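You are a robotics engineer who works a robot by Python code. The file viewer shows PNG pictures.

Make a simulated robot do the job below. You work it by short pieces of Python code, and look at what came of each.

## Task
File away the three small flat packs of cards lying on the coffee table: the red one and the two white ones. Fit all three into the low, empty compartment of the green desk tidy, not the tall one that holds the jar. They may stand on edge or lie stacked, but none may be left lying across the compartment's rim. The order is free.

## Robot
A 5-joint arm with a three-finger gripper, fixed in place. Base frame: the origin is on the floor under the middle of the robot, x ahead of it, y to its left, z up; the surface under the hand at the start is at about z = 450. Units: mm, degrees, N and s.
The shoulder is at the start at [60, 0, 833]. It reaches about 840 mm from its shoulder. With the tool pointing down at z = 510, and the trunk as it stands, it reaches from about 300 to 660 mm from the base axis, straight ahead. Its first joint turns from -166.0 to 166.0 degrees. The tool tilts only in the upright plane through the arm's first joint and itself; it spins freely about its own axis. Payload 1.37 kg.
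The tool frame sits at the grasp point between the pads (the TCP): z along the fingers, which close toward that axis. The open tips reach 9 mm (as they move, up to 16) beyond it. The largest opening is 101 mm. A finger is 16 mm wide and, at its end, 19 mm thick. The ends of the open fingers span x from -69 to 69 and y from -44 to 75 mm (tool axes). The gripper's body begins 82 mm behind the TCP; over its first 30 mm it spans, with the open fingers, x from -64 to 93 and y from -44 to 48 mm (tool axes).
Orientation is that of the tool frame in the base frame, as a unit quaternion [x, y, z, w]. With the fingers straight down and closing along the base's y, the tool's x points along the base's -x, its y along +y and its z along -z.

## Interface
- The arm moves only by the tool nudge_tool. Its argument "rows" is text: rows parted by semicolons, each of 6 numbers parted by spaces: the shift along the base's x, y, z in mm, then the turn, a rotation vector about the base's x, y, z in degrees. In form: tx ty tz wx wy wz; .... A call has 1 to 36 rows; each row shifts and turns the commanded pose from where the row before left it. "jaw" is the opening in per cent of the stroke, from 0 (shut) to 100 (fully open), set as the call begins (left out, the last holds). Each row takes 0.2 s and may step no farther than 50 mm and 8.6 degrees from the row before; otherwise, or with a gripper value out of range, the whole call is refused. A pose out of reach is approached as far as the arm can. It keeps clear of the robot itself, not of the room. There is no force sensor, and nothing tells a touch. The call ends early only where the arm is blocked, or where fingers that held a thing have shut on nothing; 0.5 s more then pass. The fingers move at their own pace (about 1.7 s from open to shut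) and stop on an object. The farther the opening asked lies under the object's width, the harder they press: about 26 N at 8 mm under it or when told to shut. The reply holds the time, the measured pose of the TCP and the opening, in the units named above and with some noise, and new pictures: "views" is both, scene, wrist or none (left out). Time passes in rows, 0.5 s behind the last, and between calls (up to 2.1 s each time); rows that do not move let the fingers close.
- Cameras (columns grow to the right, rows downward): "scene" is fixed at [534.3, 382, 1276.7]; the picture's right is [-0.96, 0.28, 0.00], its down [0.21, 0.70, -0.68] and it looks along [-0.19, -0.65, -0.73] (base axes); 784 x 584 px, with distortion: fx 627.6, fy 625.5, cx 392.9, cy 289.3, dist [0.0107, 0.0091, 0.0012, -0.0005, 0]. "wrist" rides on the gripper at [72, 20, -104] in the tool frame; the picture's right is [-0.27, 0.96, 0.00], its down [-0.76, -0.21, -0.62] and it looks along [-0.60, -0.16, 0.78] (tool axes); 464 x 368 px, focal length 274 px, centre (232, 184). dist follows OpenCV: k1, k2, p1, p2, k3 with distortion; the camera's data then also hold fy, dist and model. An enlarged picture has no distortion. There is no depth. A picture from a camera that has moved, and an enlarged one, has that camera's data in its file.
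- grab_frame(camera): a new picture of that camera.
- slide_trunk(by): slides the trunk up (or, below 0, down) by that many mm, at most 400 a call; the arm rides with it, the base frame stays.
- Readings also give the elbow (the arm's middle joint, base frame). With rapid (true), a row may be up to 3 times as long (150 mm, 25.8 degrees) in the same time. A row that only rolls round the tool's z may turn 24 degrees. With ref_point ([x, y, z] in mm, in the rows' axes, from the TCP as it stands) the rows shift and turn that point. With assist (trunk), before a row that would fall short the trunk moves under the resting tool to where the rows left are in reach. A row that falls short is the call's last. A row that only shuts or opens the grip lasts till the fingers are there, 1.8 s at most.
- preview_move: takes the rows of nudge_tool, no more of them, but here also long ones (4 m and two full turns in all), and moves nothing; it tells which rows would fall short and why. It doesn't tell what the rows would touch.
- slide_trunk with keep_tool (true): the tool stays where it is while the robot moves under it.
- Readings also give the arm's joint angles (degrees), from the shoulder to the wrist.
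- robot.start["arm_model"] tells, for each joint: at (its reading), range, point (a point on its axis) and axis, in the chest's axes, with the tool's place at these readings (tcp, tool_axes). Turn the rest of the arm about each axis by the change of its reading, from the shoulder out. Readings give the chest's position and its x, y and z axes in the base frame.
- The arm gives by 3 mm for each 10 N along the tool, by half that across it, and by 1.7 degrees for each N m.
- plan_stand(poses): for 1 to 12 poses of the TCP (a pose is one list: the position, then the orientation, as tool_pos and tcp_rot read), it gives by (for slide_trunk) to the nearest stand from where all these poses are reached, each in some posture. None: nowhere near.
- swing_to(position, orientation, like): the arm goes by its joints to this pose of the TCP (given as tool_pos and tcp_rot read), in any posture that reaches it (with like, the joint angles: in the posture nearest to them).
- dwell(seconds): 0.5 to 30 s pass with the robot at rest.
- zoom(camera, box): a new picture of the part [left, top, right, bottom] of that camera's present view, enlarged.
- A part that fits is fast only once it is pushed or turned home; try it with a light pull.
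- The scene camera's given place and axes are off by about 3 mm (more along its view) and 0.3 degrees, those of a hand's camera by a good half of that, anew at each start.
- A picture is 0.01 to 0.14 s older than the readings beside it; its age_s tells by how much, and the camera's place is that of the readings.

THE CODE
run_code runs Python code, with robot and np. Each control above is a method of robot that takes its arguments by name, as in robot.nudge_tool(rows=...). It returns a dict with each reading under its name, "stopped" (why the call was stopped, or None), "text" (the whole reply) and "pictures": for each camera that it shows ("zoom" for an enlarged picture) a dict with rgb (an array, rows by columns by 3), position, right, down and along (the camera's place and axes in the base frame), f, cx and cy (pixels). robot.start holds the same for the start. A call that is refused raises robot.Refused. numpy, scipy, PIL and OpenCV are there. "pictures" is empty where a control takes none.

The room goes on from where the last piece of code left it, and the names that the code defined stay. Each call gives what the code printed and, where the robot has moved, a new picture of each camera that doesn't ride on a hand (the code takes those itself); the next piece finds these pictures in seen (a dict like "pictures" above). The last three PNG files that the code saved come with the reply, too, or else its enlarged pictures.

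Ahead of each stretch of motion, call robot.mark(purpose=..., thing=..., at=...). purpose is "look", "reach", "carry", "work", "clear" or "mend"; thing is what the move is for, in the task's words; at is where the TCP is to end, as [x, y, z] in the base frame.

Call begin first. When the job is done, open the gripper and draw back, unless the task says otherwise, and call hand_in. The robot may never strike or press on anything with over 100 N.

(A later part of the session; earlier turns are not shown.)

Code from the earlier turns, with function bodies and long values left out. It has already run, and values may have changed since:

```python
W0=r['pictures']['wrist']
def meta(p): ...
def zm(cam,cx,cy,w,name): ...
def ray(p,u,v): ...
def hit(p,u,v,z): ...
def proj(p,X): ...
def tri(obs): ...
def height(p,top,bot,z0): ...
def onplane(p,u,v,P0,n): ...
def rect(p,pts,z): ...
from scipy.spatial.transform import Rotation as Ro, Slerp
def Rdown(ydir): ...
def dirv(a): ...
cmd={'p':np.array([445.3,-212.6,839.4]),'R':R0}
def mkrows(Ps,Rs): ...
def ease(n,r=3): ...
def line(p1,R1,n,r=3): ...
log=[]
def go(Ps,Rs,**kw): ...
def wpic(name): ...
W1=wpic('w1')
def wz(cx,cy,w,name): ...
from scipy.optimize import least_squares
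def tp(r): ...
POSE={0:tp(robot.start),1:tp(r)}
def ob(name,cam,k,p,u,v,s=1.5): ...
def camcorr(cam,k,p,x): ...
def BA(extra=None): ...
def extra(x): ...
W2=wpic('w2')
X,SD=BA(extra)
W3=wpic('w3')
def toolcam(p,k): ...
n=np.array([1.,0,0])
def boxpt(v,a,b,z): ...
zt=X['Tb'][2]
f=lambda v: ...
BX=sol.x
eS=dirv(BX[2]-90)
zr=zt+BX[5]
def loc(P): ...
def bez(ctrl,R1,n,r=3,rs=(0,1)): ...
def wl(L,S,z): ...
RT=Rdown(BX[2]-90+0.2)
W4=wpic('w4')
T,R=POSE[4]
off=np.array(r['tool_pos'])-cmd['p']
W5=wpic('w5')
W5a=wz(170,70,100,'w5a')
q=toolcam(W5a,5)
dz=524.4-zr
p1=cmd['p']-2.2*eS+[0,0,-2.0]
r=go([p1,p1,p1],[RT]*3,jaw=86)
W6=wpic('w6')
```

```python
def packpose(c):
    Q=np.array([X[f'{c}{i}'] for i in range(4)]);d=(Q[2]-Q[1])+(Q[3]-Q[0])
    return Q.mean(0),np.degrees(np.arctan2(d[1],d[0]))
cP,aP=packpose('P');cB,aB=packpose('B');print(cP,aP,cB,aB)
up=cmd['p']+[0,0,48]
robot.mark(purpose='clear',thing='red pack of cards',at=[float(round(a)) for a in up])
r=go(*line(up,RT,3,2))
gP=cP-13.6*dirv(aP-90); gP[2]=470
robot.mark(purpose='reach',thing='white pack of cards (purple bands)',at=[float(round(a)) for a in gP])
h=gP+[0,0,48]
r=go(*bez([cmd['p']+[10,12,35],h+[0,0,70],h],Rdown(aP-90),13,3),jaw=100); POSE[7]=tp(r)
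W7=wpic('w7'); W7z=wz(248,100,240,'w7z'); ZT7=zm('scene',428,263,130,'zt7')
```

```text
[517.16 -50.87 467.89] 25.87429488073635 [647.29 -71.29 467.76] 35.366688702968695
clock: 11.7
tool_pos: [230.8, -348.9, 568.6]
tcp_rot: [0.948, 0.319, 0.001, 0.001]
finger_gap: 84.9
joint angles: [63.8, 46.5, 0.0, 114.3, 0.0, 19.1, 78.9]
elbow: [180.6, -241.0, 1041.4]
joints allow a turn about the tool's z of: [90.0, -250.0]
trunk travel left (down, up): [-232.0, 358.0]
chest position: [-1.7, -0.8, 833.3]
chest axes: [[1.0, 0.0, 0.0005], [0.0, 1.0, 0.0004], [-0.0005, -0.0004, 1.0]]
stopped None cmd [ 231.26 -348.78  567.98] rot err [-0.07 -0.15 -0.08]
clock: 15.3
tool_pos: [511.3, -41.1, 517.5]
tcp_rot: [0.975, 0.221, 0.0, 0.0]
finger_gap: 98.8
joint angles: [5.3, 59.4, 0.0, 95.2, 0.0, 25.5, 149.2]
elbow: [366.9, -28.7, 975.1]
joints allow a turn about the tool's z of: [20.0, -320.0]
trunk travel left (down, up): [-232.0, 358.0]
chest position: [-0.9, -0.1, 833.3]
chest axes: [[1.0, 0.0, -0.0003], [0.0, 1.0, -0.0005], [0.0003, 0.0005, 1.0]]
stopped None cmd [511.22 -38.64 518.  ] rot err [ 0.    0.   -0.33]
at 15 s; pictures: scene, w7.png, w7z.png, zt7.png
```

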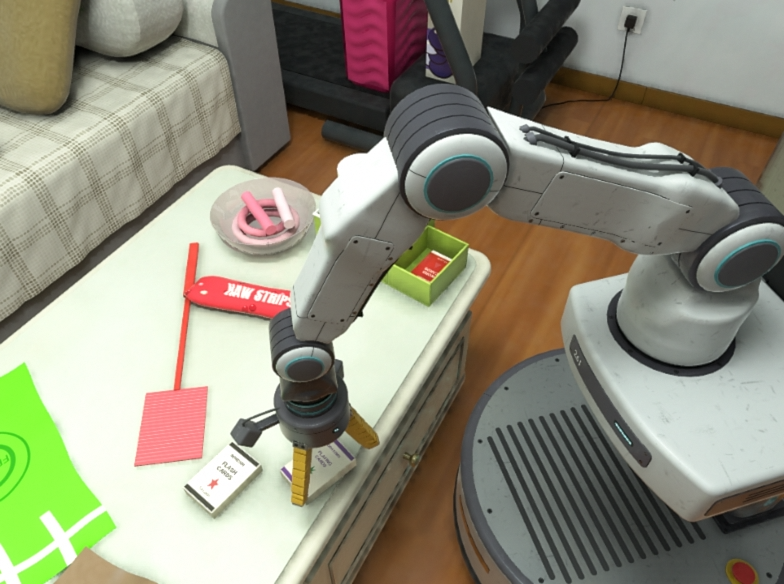

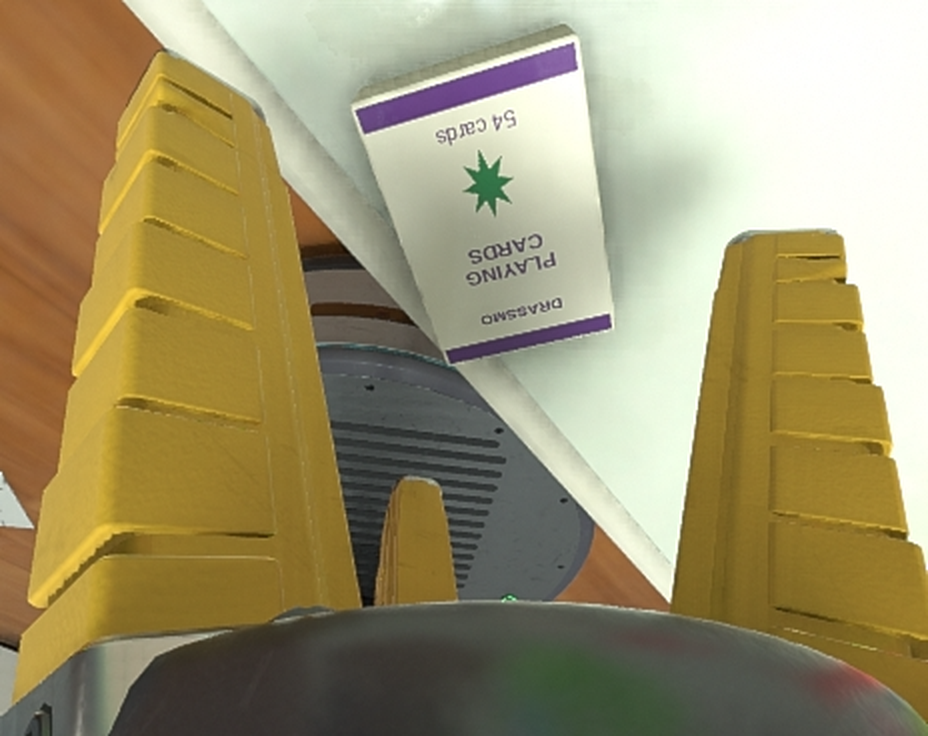

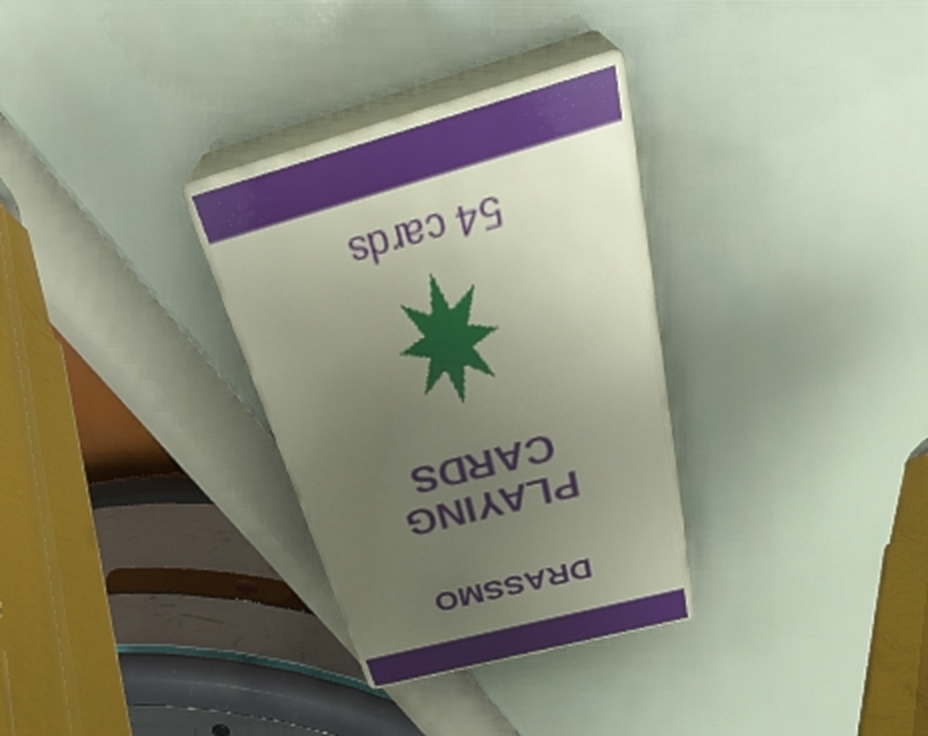

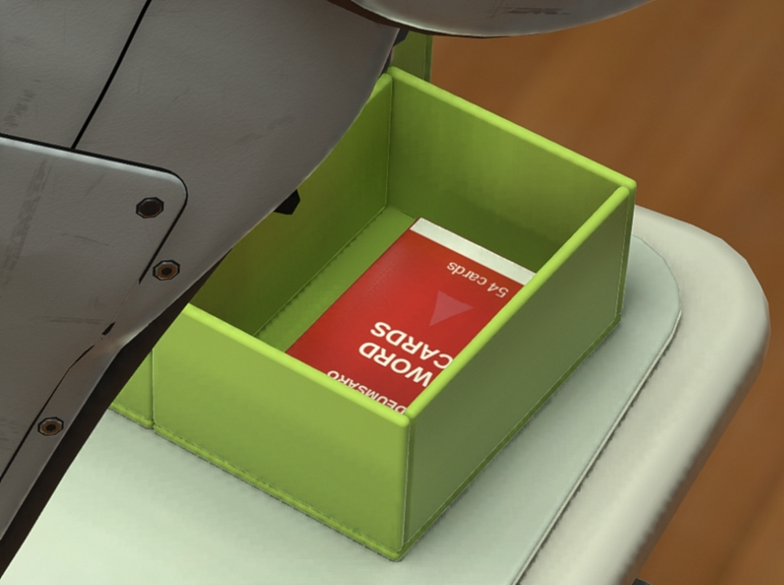

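```python
q=camcorr('w',7,W7z,{'w':X['w']})
Q=rect(q,[(u/2,v/2) for u,v in [(687,617),(375,686),(192,197),(615,65)]],467.8)
c=Q.mean(0);d=(Q[2]-Q[1])+(Q[3]-Q[0]);a=np.degrees(np.arctan2(d[1],d[0]));print(c,a)
assert np.linalg.norm(c-cP)<3
gP=c-13.6*dirv(a-90);gP[2]=470
off=np.array(r['tool_pos'])-cmd['p']
r=go(*line(gP-off*[1,0.6,0]+[0,0,-0.5],Rdown(a-90),4,2))
print(gP)
assert np.linalg.norm(np.array(r['tool_pos'])-gP)<3.2
r=go([cmd['p']],[cmd['R']],jaw=70); POSE[8]=tp(r)
W8=wpic('w8')
```

```text
centre [518.02 -51.9  467.8 ] sides [56.51 86.22 56.6  86.23] ang [ 115.82   25.69  -64.17 -154.37] az -6.5 rad 461
[518.02 -51.9  467.8 ] 25.6586143636787
clock: 17.1
tool_pos: [511.4, -38.7, 469.4]
tcp_rot: [0.975, 0.221, 0.0, 0.0]
finger_gap: 98.8
joint angles: [4.9, 66.5, 0.0, 91.7, 0.0, 21.9, 149.5]
elbow: [381.1, -28.5, 936.0]
joints allow a turn about the tool's z of: [20.0, -320.0]
trunk travel left (down, up): [-232.0, 358.0]
chest position: [-0.9, 0.0, 833.3]
chest axes: [[1.0, 0.0, -0.0003], [0.0, 1.0, -0.0006], [0.0003, 0.0006, 1.0]]
stopped None cmd [512.05 -38.16 469.5 ] rot err [ 0.    0.   -0.12]
[512.13 -39.64 470.  ]
clock: 18.3
tool_pos: [511.5, -38.3, 469.2]
tcp_rot: [0.975, 0.221, 0.0, 0.0]
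finger_gap: 78.9
joint angles: [4.9, 66.5, 0.0, 91.6, 0.0, 22.0, 149.5]
elbow: [381.2, -28.9, 935.6]
joints allow a turn about the tool's z of: [20.0, -320.0]
trunk travel left (down, up): [-232.0, 358.0]
chest position: [-0.9, 0.0, 833.3]
chest axes: [[1.0, 0.0, -0.0003], [0.0, 1.0, -0.0006], [0.0003, 0.0006, 1.0]]
stopped None cmd [512.05 -38.16 469.5 ] rot err [ 0.    0.   -0.12]
at 18 s; pictures: scene, w8.png
```

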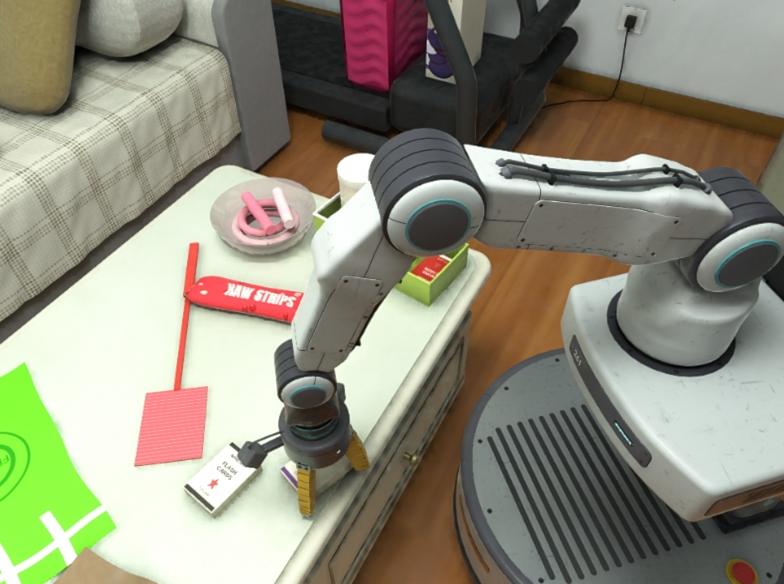

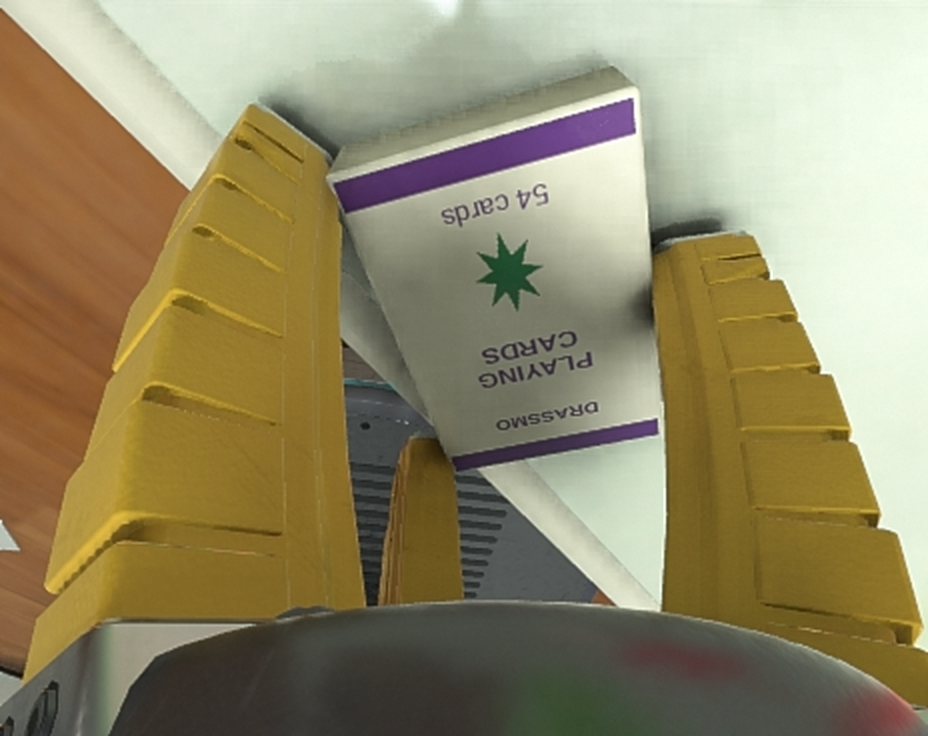

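```python
am=robot.start['arm_model']
def fk(r):
    P=np.array(am['tcp'])
    for i in range(6,-1,-1):
        ax=np.array(am['axis'][i])
        if np.linalg.norm(ax)<.5: continue
        pt=np.array(am['point'][i]);P=pt+Ro.from_rotvec(ax*np.radians(r['joint angles'][i]-am['at'][i])).apply(P-pt)
    return np.array(r['chest position'])+np.array(r['chest axes']).T@P
for l in log[3:7]: print(loc(l['tool_pos']),loc(fk(l)))
Z=camcorr('s',0,ZT7,X)
pts=[((-1,1,1),(392,64)),((-1,-1,1),(637,181)),((1,-1,1),(409,420)),((1,1,0),(154,429)),((1,-1,0),(398,561)),((-1,-1,0),(622,319))]
f=lambda v:np.concatenate([proj(Z,boxpt([*v,*BX[3:]],a,b,zt+c*BX[5]))-uv for (a,b,c),uv in pts])
sol=least_squares(f,BX[:3]);print(sol.x,loc([*sol.x[:2],0]))
print('red top corner',loc(hit(Z,418,216,zt+22.8)))
q=toolcam(W8,8);print(np.array([hit(q,u/2,v/2,1.6) for u,v in [(639,86),(326,178),(455,473),(661,435)]]))
q=toolcam(W6,6);print('finger',onplane(q,778/2,235/2,7.5*n,n),'wall',hit(q,318/2,97/2,15),hit(q,470/2,470/2,15),'floor',hit(q,371/2,78/2,69.5),'trim',hit(q,853/2,2/2,-11.5))
```

```text
[  0.78 -25.53 554.4 ] [ -0.58 -25.21 554.95]
[  0.43 -21.91 524.4 ] [  0.55 -23.45 523.67]
[  1.99 -27.13 520.  ] [  0.3  -25.59 520.52]
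[  1.88 -25.83 568.6 ] [  0.85 -25.32 568.43]
[ 246.44 -372.82   37.21] [-0.06  2.69  0.  ]
red top corner [-42.43  22.79 470.75]
[[ 44.75  45.64   1.6 ]
 [ 44.34 -13.23   1.6 ]
 [-44.34 -12.84   1.6 ]
 [-44.17  45.29   1.6 ]]
finger [ 7.5  69.65 -2.33] wall [ 52.59 -13.15  15.  ] [-63.3 -12.7  15. ] floor [ 45.38 -12.29  69.5 ] trim [ 47.65  72.75 -11.5 ]
at 18 s; pictures: none, as the robot has not moved
```

```python
for k,p in [(0,W0),(1,W1),(2,W2),(3,W3),(4,W4),(5,W5),(6,W6),(7,W7),(8,W8)]: print(k,toolcam(p,k)['position'])
TC=toolcam(W0,0)
def tcam(p):
    q=dict(p)
    for a in ('position','right','down','along'): q[a]=TC[a]
    return q
q=tcam(W6);print('finger',onplane(q,778/2,235/2,7.5*n,n),'wall',hit(q,318/2,97/2,15),'floor',hit(q,371/2,78/2,69.5),'trim',hit(q,853/2,2/2,-11.5))
q=tcam(W8);print(np.array([hit(q,u/2,v/2,1.6) for u,v in [(639,86),(326,178),(455,473),(661,435)]]),'finger',onplane(q,753/2,236/2,7.5*n,n))
BX[:3]=sol.x;eL=dirv(BX[2]);eS=dirv(BX[2]-90);C=np.array([BX[0],BX[1],0]);RT=Rdown(BX[2]-90)
hov=wl(1.3,-24.3,556);p0=cmd['p']
path=bez([p0+[0,0,110],p0+[-20,-25,115],hov+[25,25,35],hov],RT,15,4,(0.1,0.85))
for p in path[0]: print(loc(p))
```

```text
0 [  72.29   17.58 -102.53]
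1 [  72.72   19.17 -102.33]
2 [  70.27   19.25 -101.27]
3 [  70.4    19.32 -101.37]
4 [  71.43   21.51 -104.43]
5 [  71.26   20.16 -102.23]
6 [  69.62   21.47 -104.27]
7 [  71.91   20.81 -101.53]
8 [  73.18   21.86 -102.83]
finger [ 7.5  67.37  3.12] wall [ 55.17 -16.77  15.  ] floor [ 47.78 -16.16  69.5 ] trim [ 50.44  67.74 -11.5 ]
[[ 44.02  41.29   1.6 ]
 [ 43.69 -17.41   1.6 ]
 [-44.6  -17.1    1.6 ]
 [-44.52  40.81   1.6 ]] finger [ 7.5  63.19  5.02]
[ 413.8  -105.89  479.65]
[ 412.32 -105.55  499.88]
[ 403.34 -103.59  528.71]
[373.88 -97.4  555.06]
[336.21 -89.65 567.78]
[296.96 -81.68 574.33]
[257.31 -73.7  577.8 ]
[217.53 -65.75 579.38]
[177.7  -57.85 579.57]
[137.88 -50.02 578.55]
[ 98.09 -42.26 576.24]
[ 58.42 -34.63 572.18]
[ 28.93 -29.1  567.08]
[  9.82 -25.67 561.25]
[  1.3 -24.3 556. ]
at 18 s; pictures: none, as the robot has not moved
```

```python
TC['position']=np.array([71.8,20.3,-102.8])
hov=wl(1.0,-26.0,556)
robot.mark(purpose='carry',thing='white pack of cards (purple bands)',at=[float(round(a)) for a in wl(1,-26,521)])
path=bez([p0+[0,0,110],p0+[-20,-25,115],hov+[25,25,35],hov],RT,15,4,(0.1,0.85))
r=go(*path); POSE[9]=tp(r); print(loc(r['tool_pos']),loc(fk(r)))
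W9=wpic('w9'); W9a=wz(195,50,100,'w9a'); ZS9=zm('scene',432,255,130,'zs9')
```

```text
clock: 22.4
tool_pos: [232.2, -351.2, 556.0]
tcp_rot: [0.948, 0.319, 0.0, 0.0]
finger_gap: 78.9
joint angles: [63.9, 48.6, 0.0, 113.2, 0.0, 18.2, 79.0]
elbow: [183.5, -247.0, 1029.7]
joints allow a turn about the tool's z of: [90.0, -250.0]
trunk travel left (down, up): [-232.0, 358.0]
chest position: [-1.6, -0.9, 833.3]
chest axes: [[1.0, 0.0, 0.0005], [0.0, 1.0, 0.0005], [-0.0005, -0.0005, 1.0]]
stopped None cmd [ 231.51 -351.51  556.  ] rot err [ 0.    0.   -0.01]
[  1.73 -25.83 556.  ] [ -0.2  -25.23 556.34]
at 22 s; pictures: scene, w9.png, w9a.png, zs9.png
```

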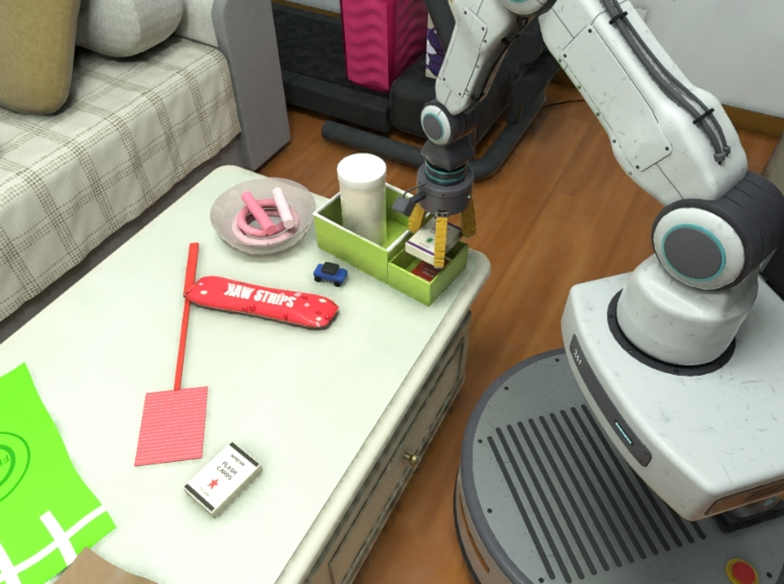

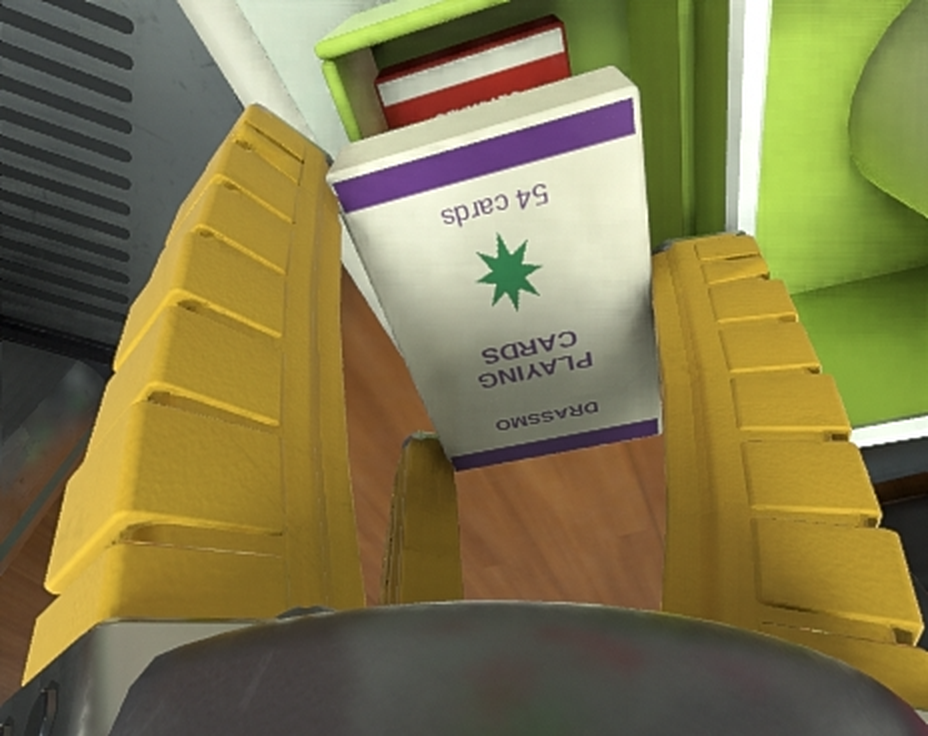

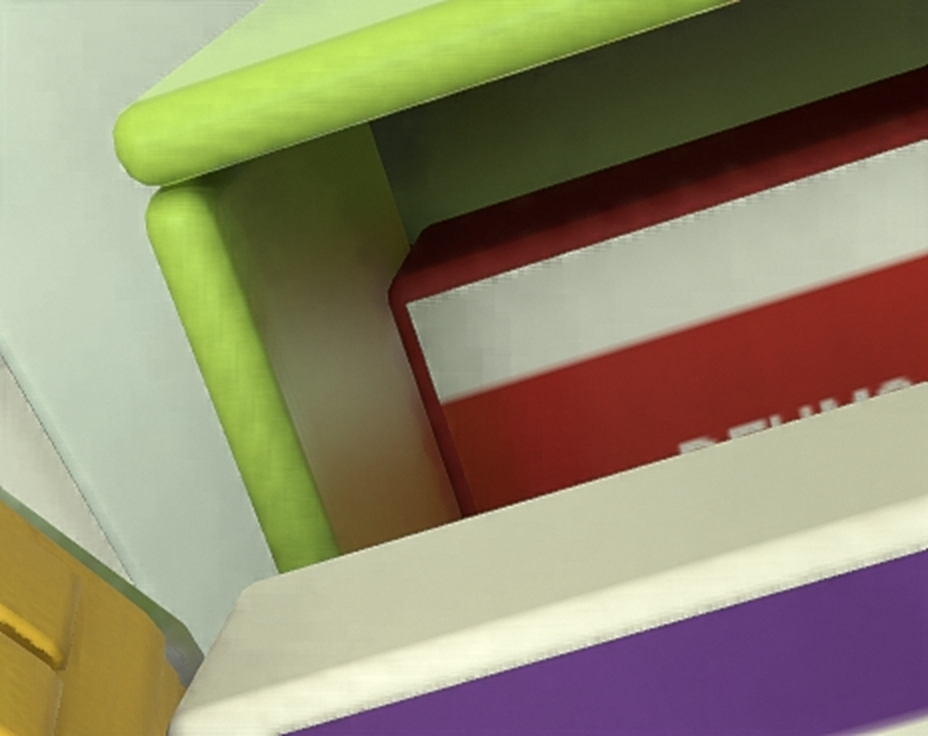

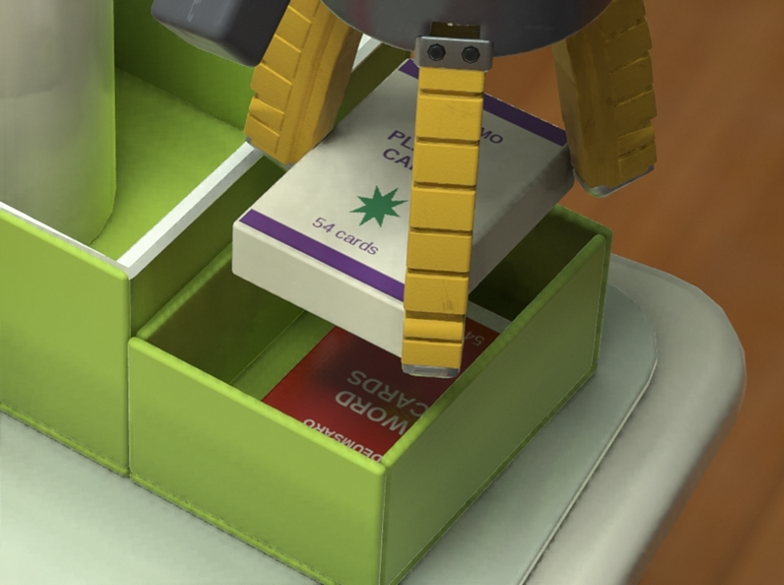

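```python
q=tcam(W9a);dz=556-zr
w=hit(q,337/2,550/2,dz+1.5);pk=hit(q,241/2,586/2,21)
print('wall',w,'floor',hit(q,371/2,124/2,dz+56),'pack',pk)
assert 0.8<pk[1]-w[1]<4
r=go(*line(wl(1.0,-26.2,521.3),RT,4,2)); print(loc(r['tool_pos']),loc(fk(r)))
W10=wpic('w10')
assert r['stopped'] is None and abs(loc(fk(r))[2]-522)<2.6
r=go([cmd['p']],[RT],jaw=85)
W11=wpic('w11'); ZS11=zm('scene',432,255,130,'zs11')
```

```text
wall [ 37.01 -17.22  50.25] floor [ 51.1  -17.3  104.75] pack [ 43.34 -15.02  21.  ]
clock: 23.5
tool_pos: [231.9, -351.7, 522.6]
tcp_rot: [0.948, 0.318, 0.001, -0.002]
finger_gap: 78.9
joint angles: [63.9, 53.9, 0.0, 111.9, 0.0, 14.4, 78.9]
elbow: [188.0, -262.8, 1003.7]
joints allow a turn about the tool's z of: [90.0, -250.0]
trunk travel left (down, up): [-232.0, 358.0]
chest position: [-1.7, -0.7, 833.5]
chest axes: [[1.0, 0.0, 0.0007], [0.0, 1.0, 0.0002], [-0.0007, -0.0002, 1.0]]
stopped None cmd [ 231.39 -351.35  521.3 ] rot err [ 0.25 -0.04 -0.12]
[  1.19 -25.62 522.6 ] [  0.01 -26.09 522.84]
clock: 24.2
tool_pos: [230.9, -353.2, 521.0]
tcp_rot: [0.948, 0.318, 0.001, -0.002]
finger_gap: 84.4
joint angles: [64.0, 54.1, 0.0, 111.8, 0.0, 14.3, 78.9]
elbow: [188.5, -264.9, 1005.4]
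joints allow a turn about the tool's z of: [90.0, -250.0]
trunk travel left (down, up): [-232.0, 358.0]
chest position: [-1.7, -0.8, 833.2]
chest axes: [[1.0, 0.0, 0.0006], [0.0, 1.0, 0.0004], [-0.0006, -0.0004, 1.0]]
stopped None cmd [ 231.39 -351.35  521.3 ] rot err [ 0.25 -0.04 -0.12]
at 24 s; pictures: scene, w10.png, w11.png, zs11.png
```

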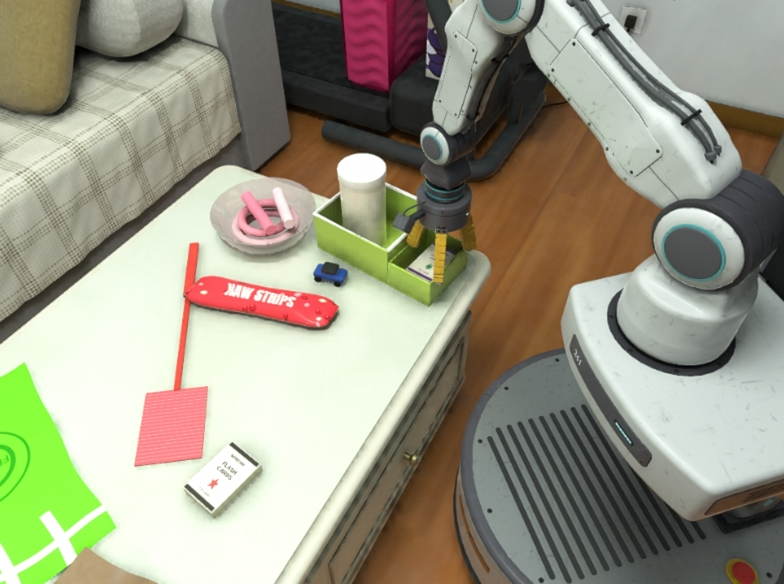

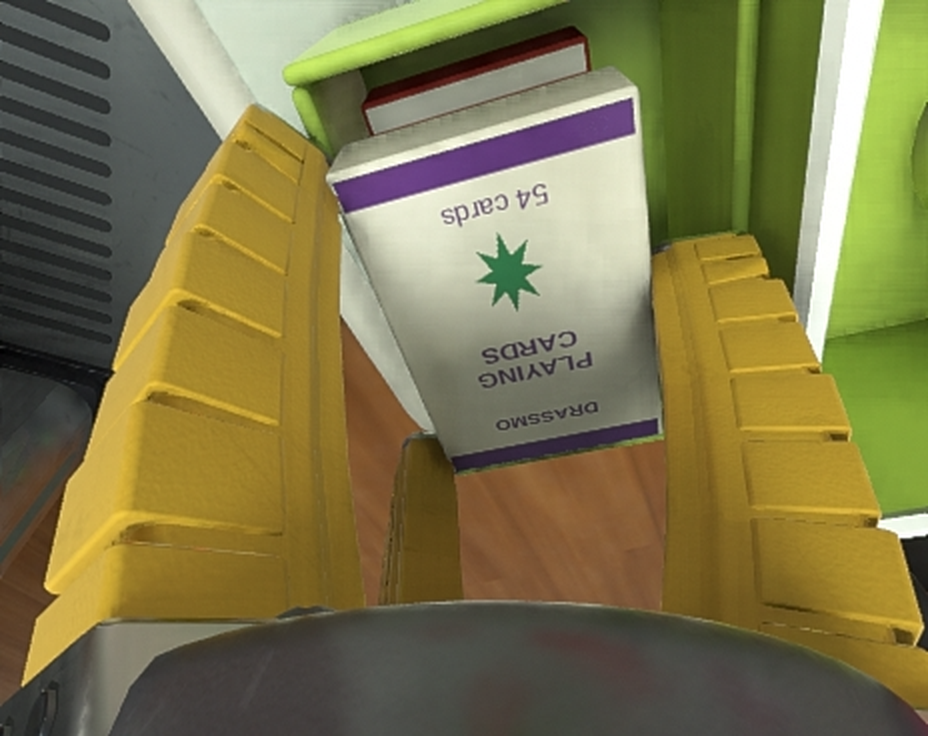

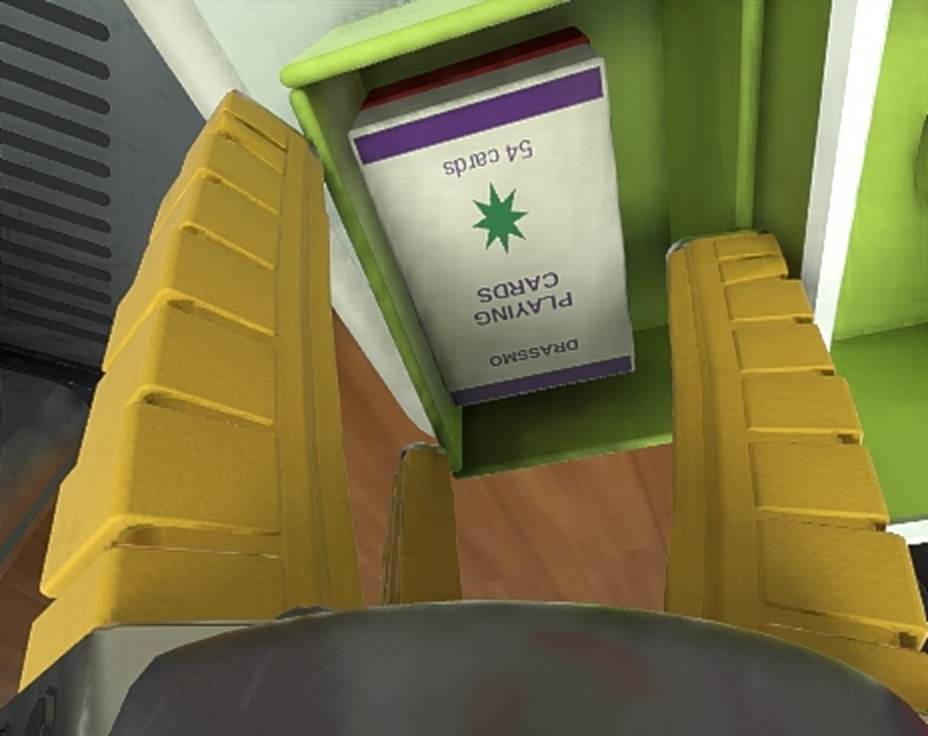

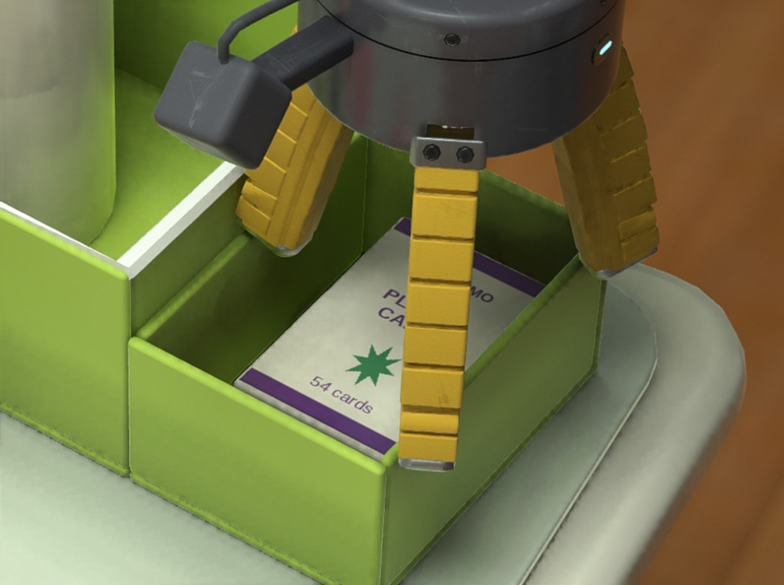

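```python
gB=cB+[0.8,-1,0]-13.9*dirv(aB-90); gB[2]=469.5
up=cmd['p']+[0,0,48]; h=gB+[0,0,48]; RB=Rdown(aB-90)
def longrows(Ps,Rs):
    p=cmd['p'];R=cmd['R'];rows=[]
    for q_,S in zip(Ps,Rs):
        rows.append(' '.join('%.3f'%x for x in [*(q_-p),*(S*R.inv()).as_rotvec(degrees=True)]));p=q_;R=S
    return '; '.join(rows)
print(gB)
for ex in (0,2,4,8):
    print(ex,robot.preview_move(rows=longrows([up,h,gB+[ex,0,0]],[RT,RB,RB]))['text'])
pt=np.array(am['point']);l1=np.linalg.norm(pt[3]-pt[1]);l2=np.linalg.norm(pt[5]-pt[3]);print(l1,l2)
for by in (0,-50,-100,-130):
    D=np.hypot(np.hypot(gB[0]-59,gB[1]),gB[2]+235-833.3-by);print(by,D,np.degrees(np.arccos(min(1,(D*D-l1*l1-l2*l2)/(2*l1*l2)))))
```

```text
[640.05 -60.95 469.5 ]
0 every row is in reach
2 every row is in reach
4 every row is in reach
8 every row is in reach
339.5389521100635 265.52239076959216
0 598.2631577130691 17.324906650493137
-50 589.5242199238405 26.225207450850405
-100 584.9434210902903 29.862064968769182
-130 584.2352316291895 30.38631365942657
at 24 s; pictures: scene
```

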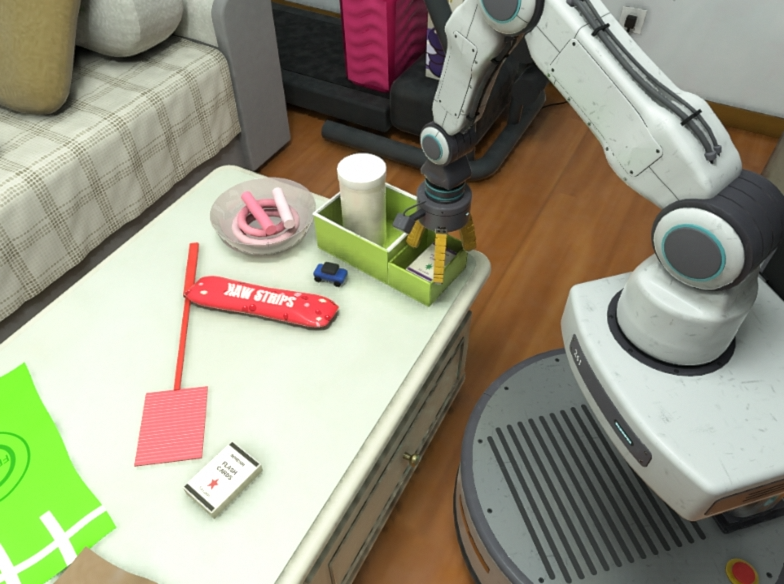

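```python
robot.mark(purpose='clear',thing='white pack of cards (purple bands)',at=[float(round(a)) for a in up])
r=go(*line(up,RT,3,2))
robot.mark(purpose='reach',thing='white pack of cards (black bands)',at=[float(round(a)) for a in gB])
r=go(*bez([cmd['p']+[15,15,35],h+[0,0,70],h],RB,16,4),jaw=100); POSE[12]=tp(r); print(fk(r))
W12=wpic('w12'); W12z=wz(248,100,240,'w12z')
```

```text
clock: 25.3
tool_pos: [233.6, -351.4, 569.6]
tcp_rot: [0.948, 0.318, 0.001, -0.001]
finger_gap: 83.9
joint angles: [63.7, 46.5, 0.0, 113.6, 0.0, 20.0, 79.1]
elbow: [180.0, -242.2, 1040.2]
joints allow a turn about the tool's z of: [90.0, -250.0]
trunk travel left (down, up): [-232.0, 358.0]
chest position: [-1.6, -0.9, 833.3]
chest axes: [[1.0, 0.0, 0.0005], [0.0, 1.0, 0.0004], [-0.0005, -0.0004, 1.0]]
stopped None cmd [ 231.39 -351.35  569.3 ] rot err [ 0.15 -0.07 -0.12]
clock: 29.7
tool_pos: [640.4, -62.2, 518.7]
tcp_rot: [0.954, 0.301, -0.001, 0.0]
finger_gap: 98.8
joint angles: [6.1, 80.4, 0.0, 39.8, 0.0, 60.0, 138.9]
elbow: [397.8, -35.6, 853.8]
joints allow a turn about the tool's z of: [30.0, -310.0]
trunk travel left (down, up): [-232.0, 358.0]
chest position: [-0.5, 1.5, 833.4]
chest axes: [[1.0, 0.0, -0.0006], [0.0, 1.0, -0.0005], [0.0006, 0.0005, 1.0]]
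stopped None cmd [640.05 -60.95 517.5 ] rot err [-0.03  0.11 -0.34]
[639.16 -60.73 517.81]
at 30 s; pictures: scene, w12.png, w12z.png
```

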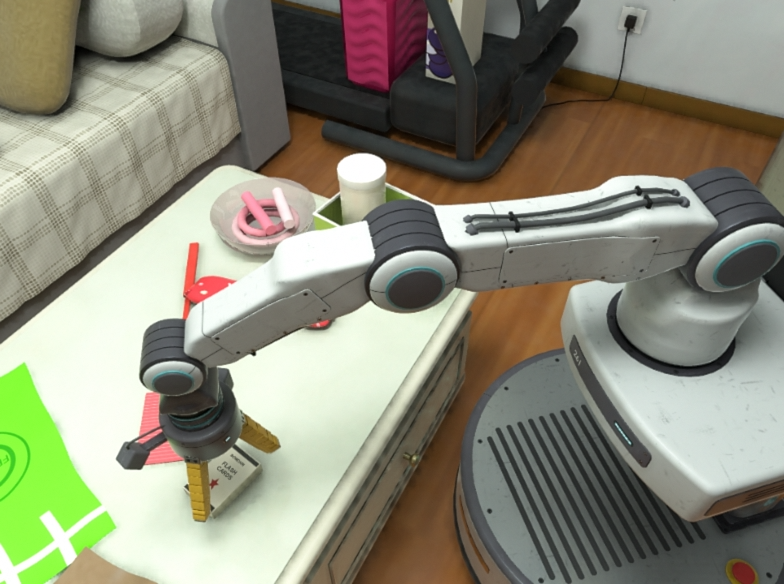

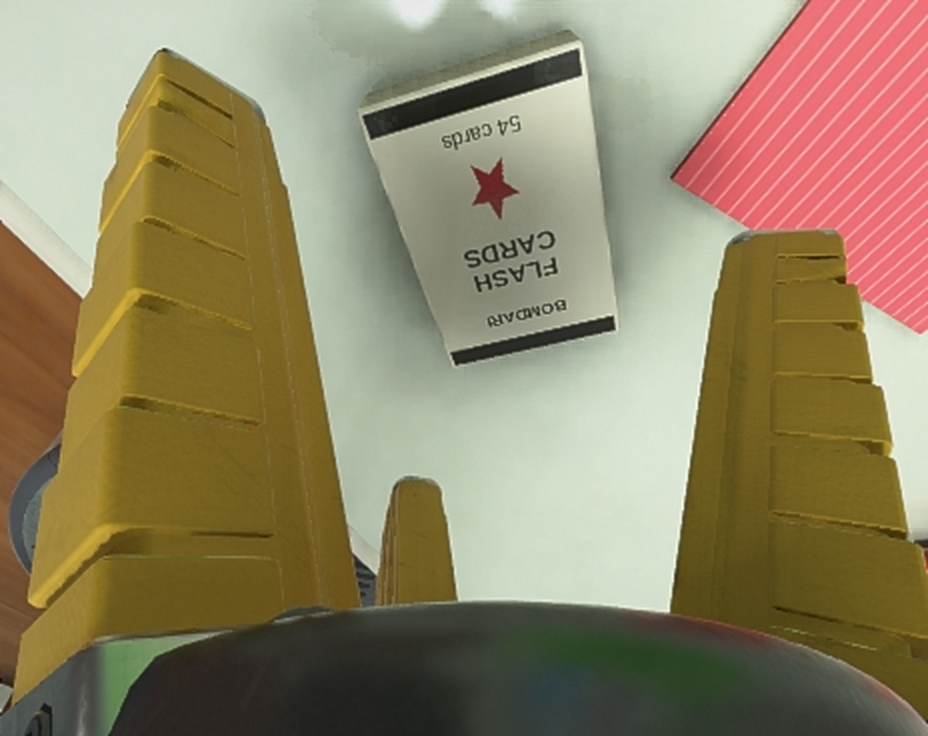

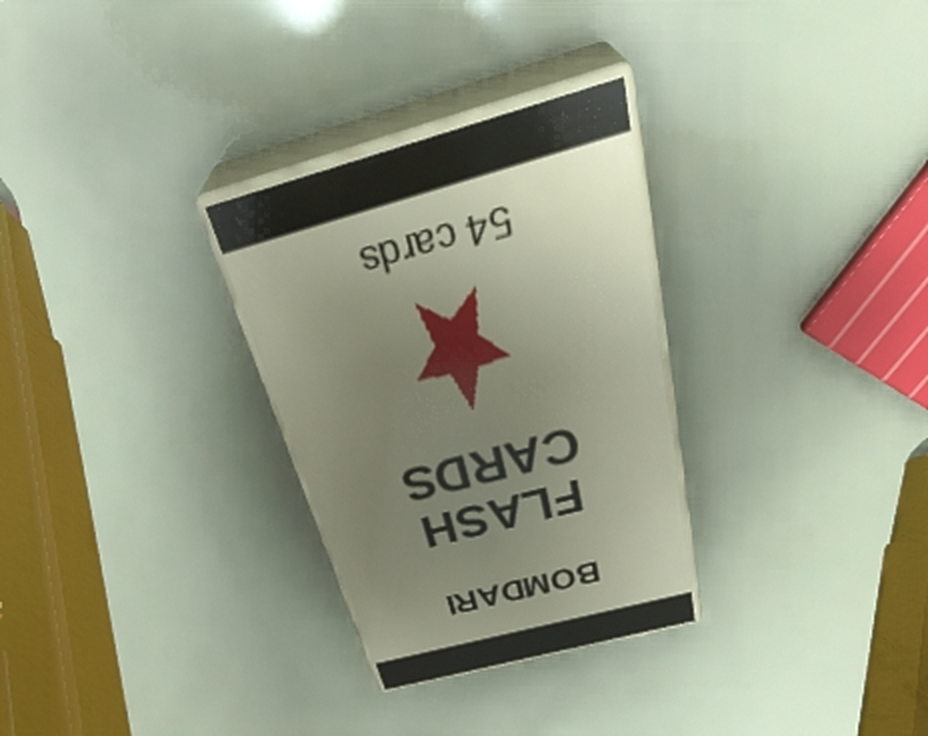

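```python
q=tcam(W12z)
Q=np.array([hit(q,u/2,v/2,517.8-467.8) for u,v in [(695,620),(385,689),(205,207),(624,76)]]);print(Q)
c=Q.mean(0);d=(Q[2]-Q[1])+(Q[3]-Q[0]);print(c,np.degrees(np.arctan2(d[1],d[0])))
dl=RB.apply([c[0]+0.3,c[1]-14.4,0]);print(dl); assert np.linalg.norm(dl)<4
g=cmd['p']+dl;g[2]=470
r=go(*line(g,RB,5,2));print(fk(r))
assert r['stopped'] is None and np.linalg.norm((fk(r)+r['tool_pos'])/2-g)<2.6
r=go([cmd['p']],[cmd['R']],jaw=70)
W13=wpic('w13')
```

```text
[[-43.75  42.08  50.  ]
 [-44.12 -14.69  50.  ]
 [ 42.46 -15.28  50.  ]
 [ 42.85  41.61  50.  ]]
[-0.64 13.43 50.  ] -0.34965315810576203
[-0.84  0.6   0.  ]
clock: 31.1
tool_pos: [640.7, -61.3, 470.3]
tcp_rot: [0.954, 0.301, -0.002, 0.0]
finger_gap: 98.8
joint angles: [6.0, 88.2, 0.0, 32.4, 0.0, 59.5, 138.9]
elbow: [395.8, -36.4, 809.5]
joints allow a turn about the tool's z of: [30.0, -310.0]
trunk travel left (down, up): [-232.0, 358.0]
chest position: [-0.5, 1.5, 833.4]
chest axes: [[1.0, 0.0, -0.0006], [0.0, 1.0, -0.0005], [0.0006, 0.0005, 1.0]]
stopped None cmd [639.2  -60.36 470.  ] rot err [-0.07  0.22 -0.34]
[638.75 -59.69 469.92]
clock: 32.7
tool_pos: [640.1, -62.0, 469.6]
tcp_rot: [0.954, 0.301, -0.002, 0.0]
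finger_gap: 77.9
joint angles: [6.0, 88.2, 0.0, 32.2, 0.0, 59.8, 138.9]
elbow: [395.8, -36.4, 809.5]
joints allow a turn about the tool's z of: [30.0, -310.0]
trunk travel left (down, up): [-232.0, 358.0]
chest position: [-0.5, 1.5, 833.4]
chest axes: [[1.0, 0.0, -0.0006], [0.0, 1.0, -0.0005], [0.0006, 0.0005, 1.0]]
stopped None cmd [639.2  -60.36 470.  ] rot err [-0.07  0.22 -0.34]
at 33 s; pictures: scene, w13.png
```

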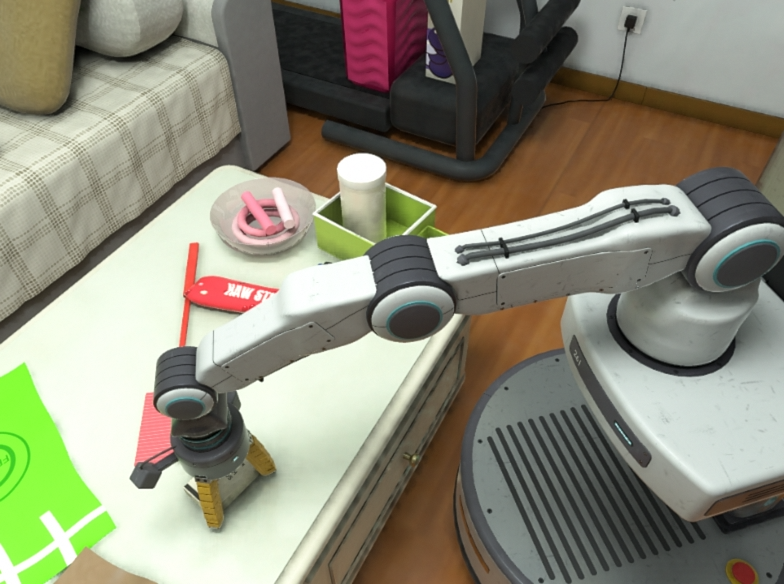

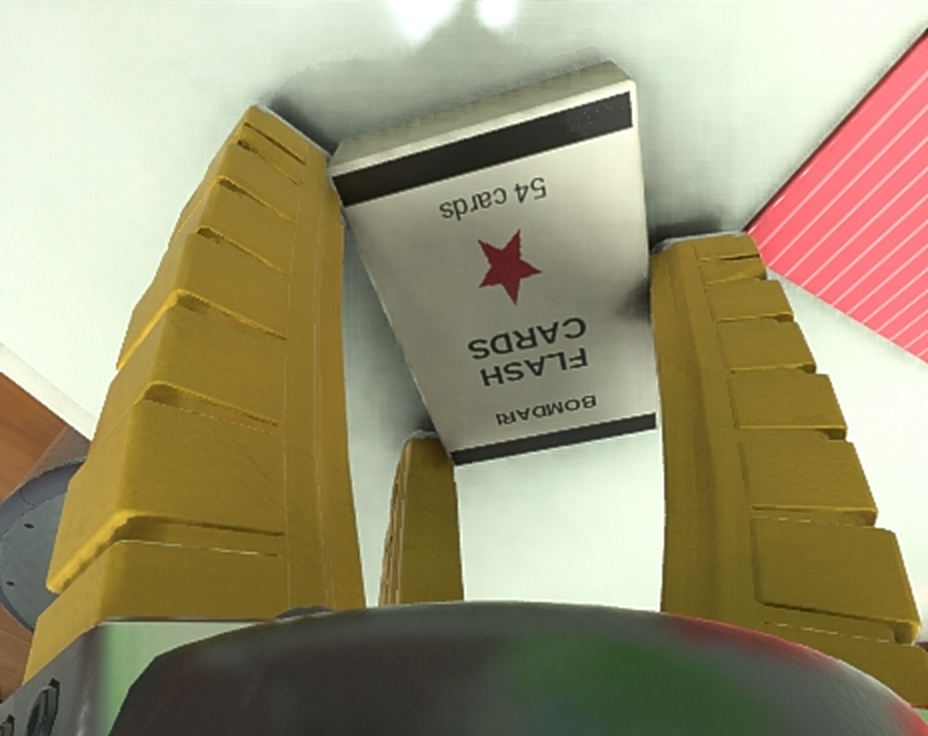

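```python
hov=wl(1.0,-26.0,556);p0=cmd['p']
robot.mark(purpose='carry',thing='white pack of cards (black bands)',at=[float(round(a)) for a in wl(1,-26,523)])
path=bez([p0+[0,0,110],p0+[-30,-25,115],hov+[35,30,35],hov],RT,18,4,(0.1,0.85))
r=go(*path); print(loc(r['tool_pos']),loc(fk(r)))
W14=wpic('w14'); W14a=wz(195,50,100,'w14a')
```

```text
clock: 37.4
tool_pos: [232.6, -351.5, 556.2]
tcp_rot: [0.947, 0.32, 0.001, -0.002]
finger_gap: 77.3
joint angles: [63.9, 48.5, 0.0, 113.4, 0.0, 18.2, 78.9]
elbow: [179.2, -247.2, 1032.9]
joints allow a turn about the tool's z of: [90.0, -250.0]
trunk travel left (down, up): [-232.0, 358.0]
chest position: [-0.2, -0.1, 833.7]
chest axes: [[1.0, 0.0, 0.0005], [0.0, 1.0, 0.0005], [-0.0005, -0.0005, 1.0]]
stopped None cmd [ 231.51 -351.51  556.  ] rot err [ 0.25 -0.04  0.13]
[  1.87 -25.35 556.2 ] [  1.63 -26.17 557.02]
at 37 s; pictures: scene, w14.png, w14a.png
```

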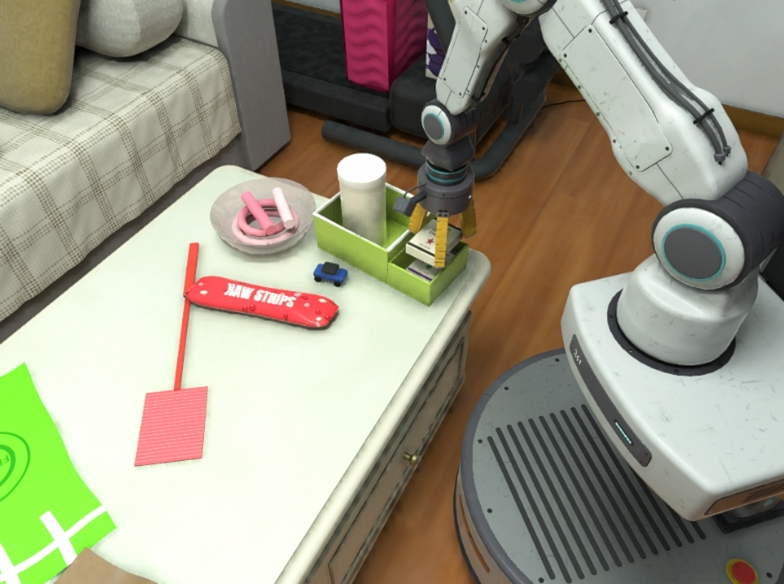

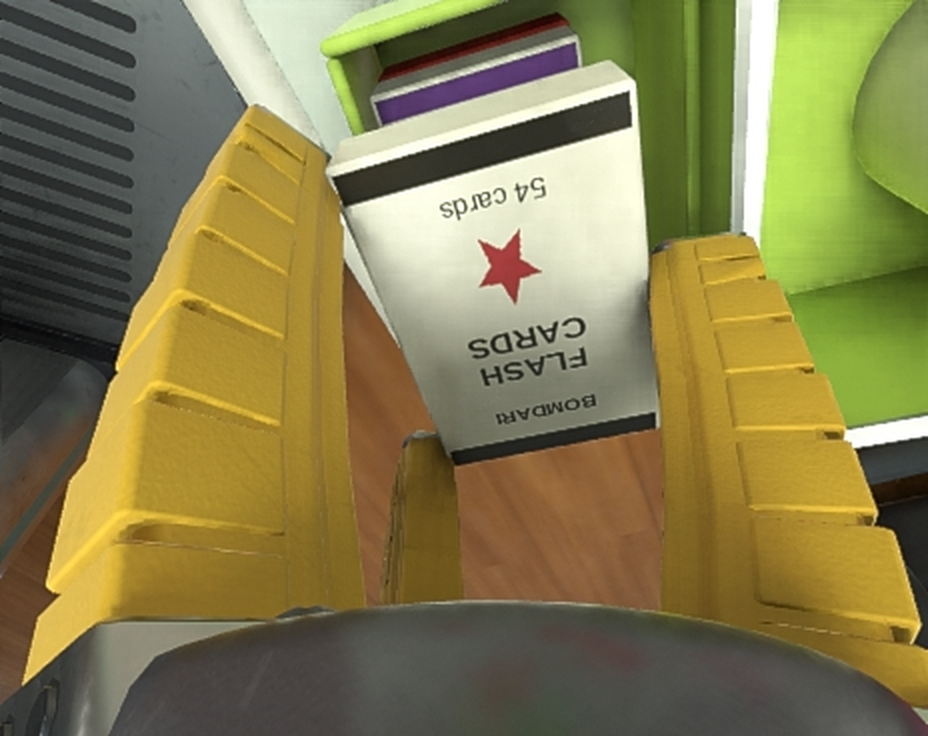

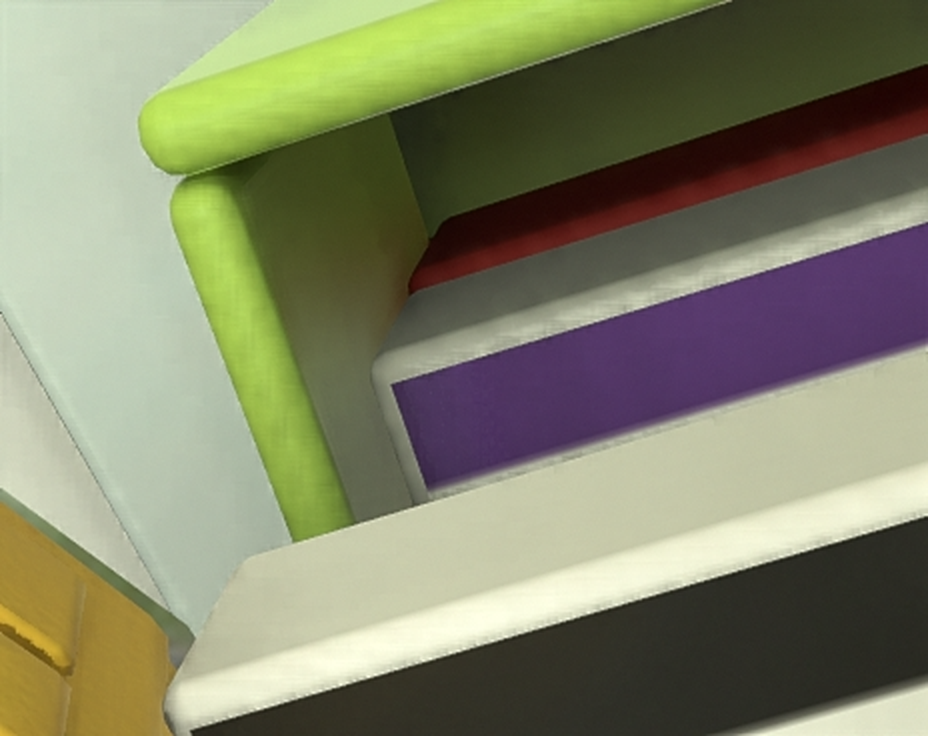

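```python
q=tcam(W14a);dz=556.5-zr
w=hit(q,354/2,522/2,dz+1.5);pk=hit(q,242/2,557/2,21.5)
cl=pk[1]-w[1];print(w,pk,cl)
dS=float(np.clip(2.3-cl,0,1.5))
r=go(*line(wl(0.3,-26.0+dS,522.3),RT,4,2)); print(loc(r['tool_pos']),loc(fk(r)))
W15=wpic('w15')
assert r['stopped'] is None and abs(loc(fk(r))[2]-522.5)<2.6
r=go([cmd['p']],[RT],jaw=84)
W16=wpic('w16'); ZS16=zm('scene',432,255,130,'zs16')
```

```text
[ 38.07 -15.82  50.75] [ 44.43 -14.59  21.5 ] 1.226034419809892
clock: 38.5
tool_pos: [231.9, -353.9, 524.5]
tcp_rot: [0.947, 0.32, 0.001, -0.002]
finger_gap: 77.3
joint angles: [63.9, 53.8, 0.0, 111.7, 0.0, 14.7, 78.9]
elbow: [187.9, -261.6, 1005.7]
joints allow a turn about the tool's z of: [90.0, -250.0]
trunk travel left (down, up): [-232.0, 358.0]
chest position: [-0.2, -0.0, 833.8]
chest axes: [[1.0, 0.0, 0.0005], [0.0, 1.0, 0.0004], [-0.0005, -0.0004, 1.0]]
stopped None cmd [ 231.61 -352.79  522.3 ] rot err [ 0.25 -0.04  0.13]
[ -0.14 -23.86 524.5 ] [  1.42 -24.86 524.05]
clock: 39.5
tool_pos: [231.3, -353.8, 521.9]
tcp_rot: [0.947, 0.32, 0.001, -0.002]
finger_gap: 83.1
joint angles: [64.0, 53.9, 0.0, 111.7, 0.0, 14.5, 78.8]
elbow: [189.6, -264.6, 1005.4]
joints allow a turn about the tool's z of: [90.0, -250.0]
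trunk travel left (down, up): [-232.0, 358.0]
chest position: [-0.3, -0.0, 833.7]
chest axes: [[1.0, 0.0, 0.0006], [0.0, 1.0, 0.0004], [-0.0006, -0.0004, 1.0]]
stopped None cmd [ 231.61 -352.79  522.3 ] rot err [ 0.25 -0.04  0.13]
at 40 s; pictures: scene, w15.png, w16.png, zs16.png
```

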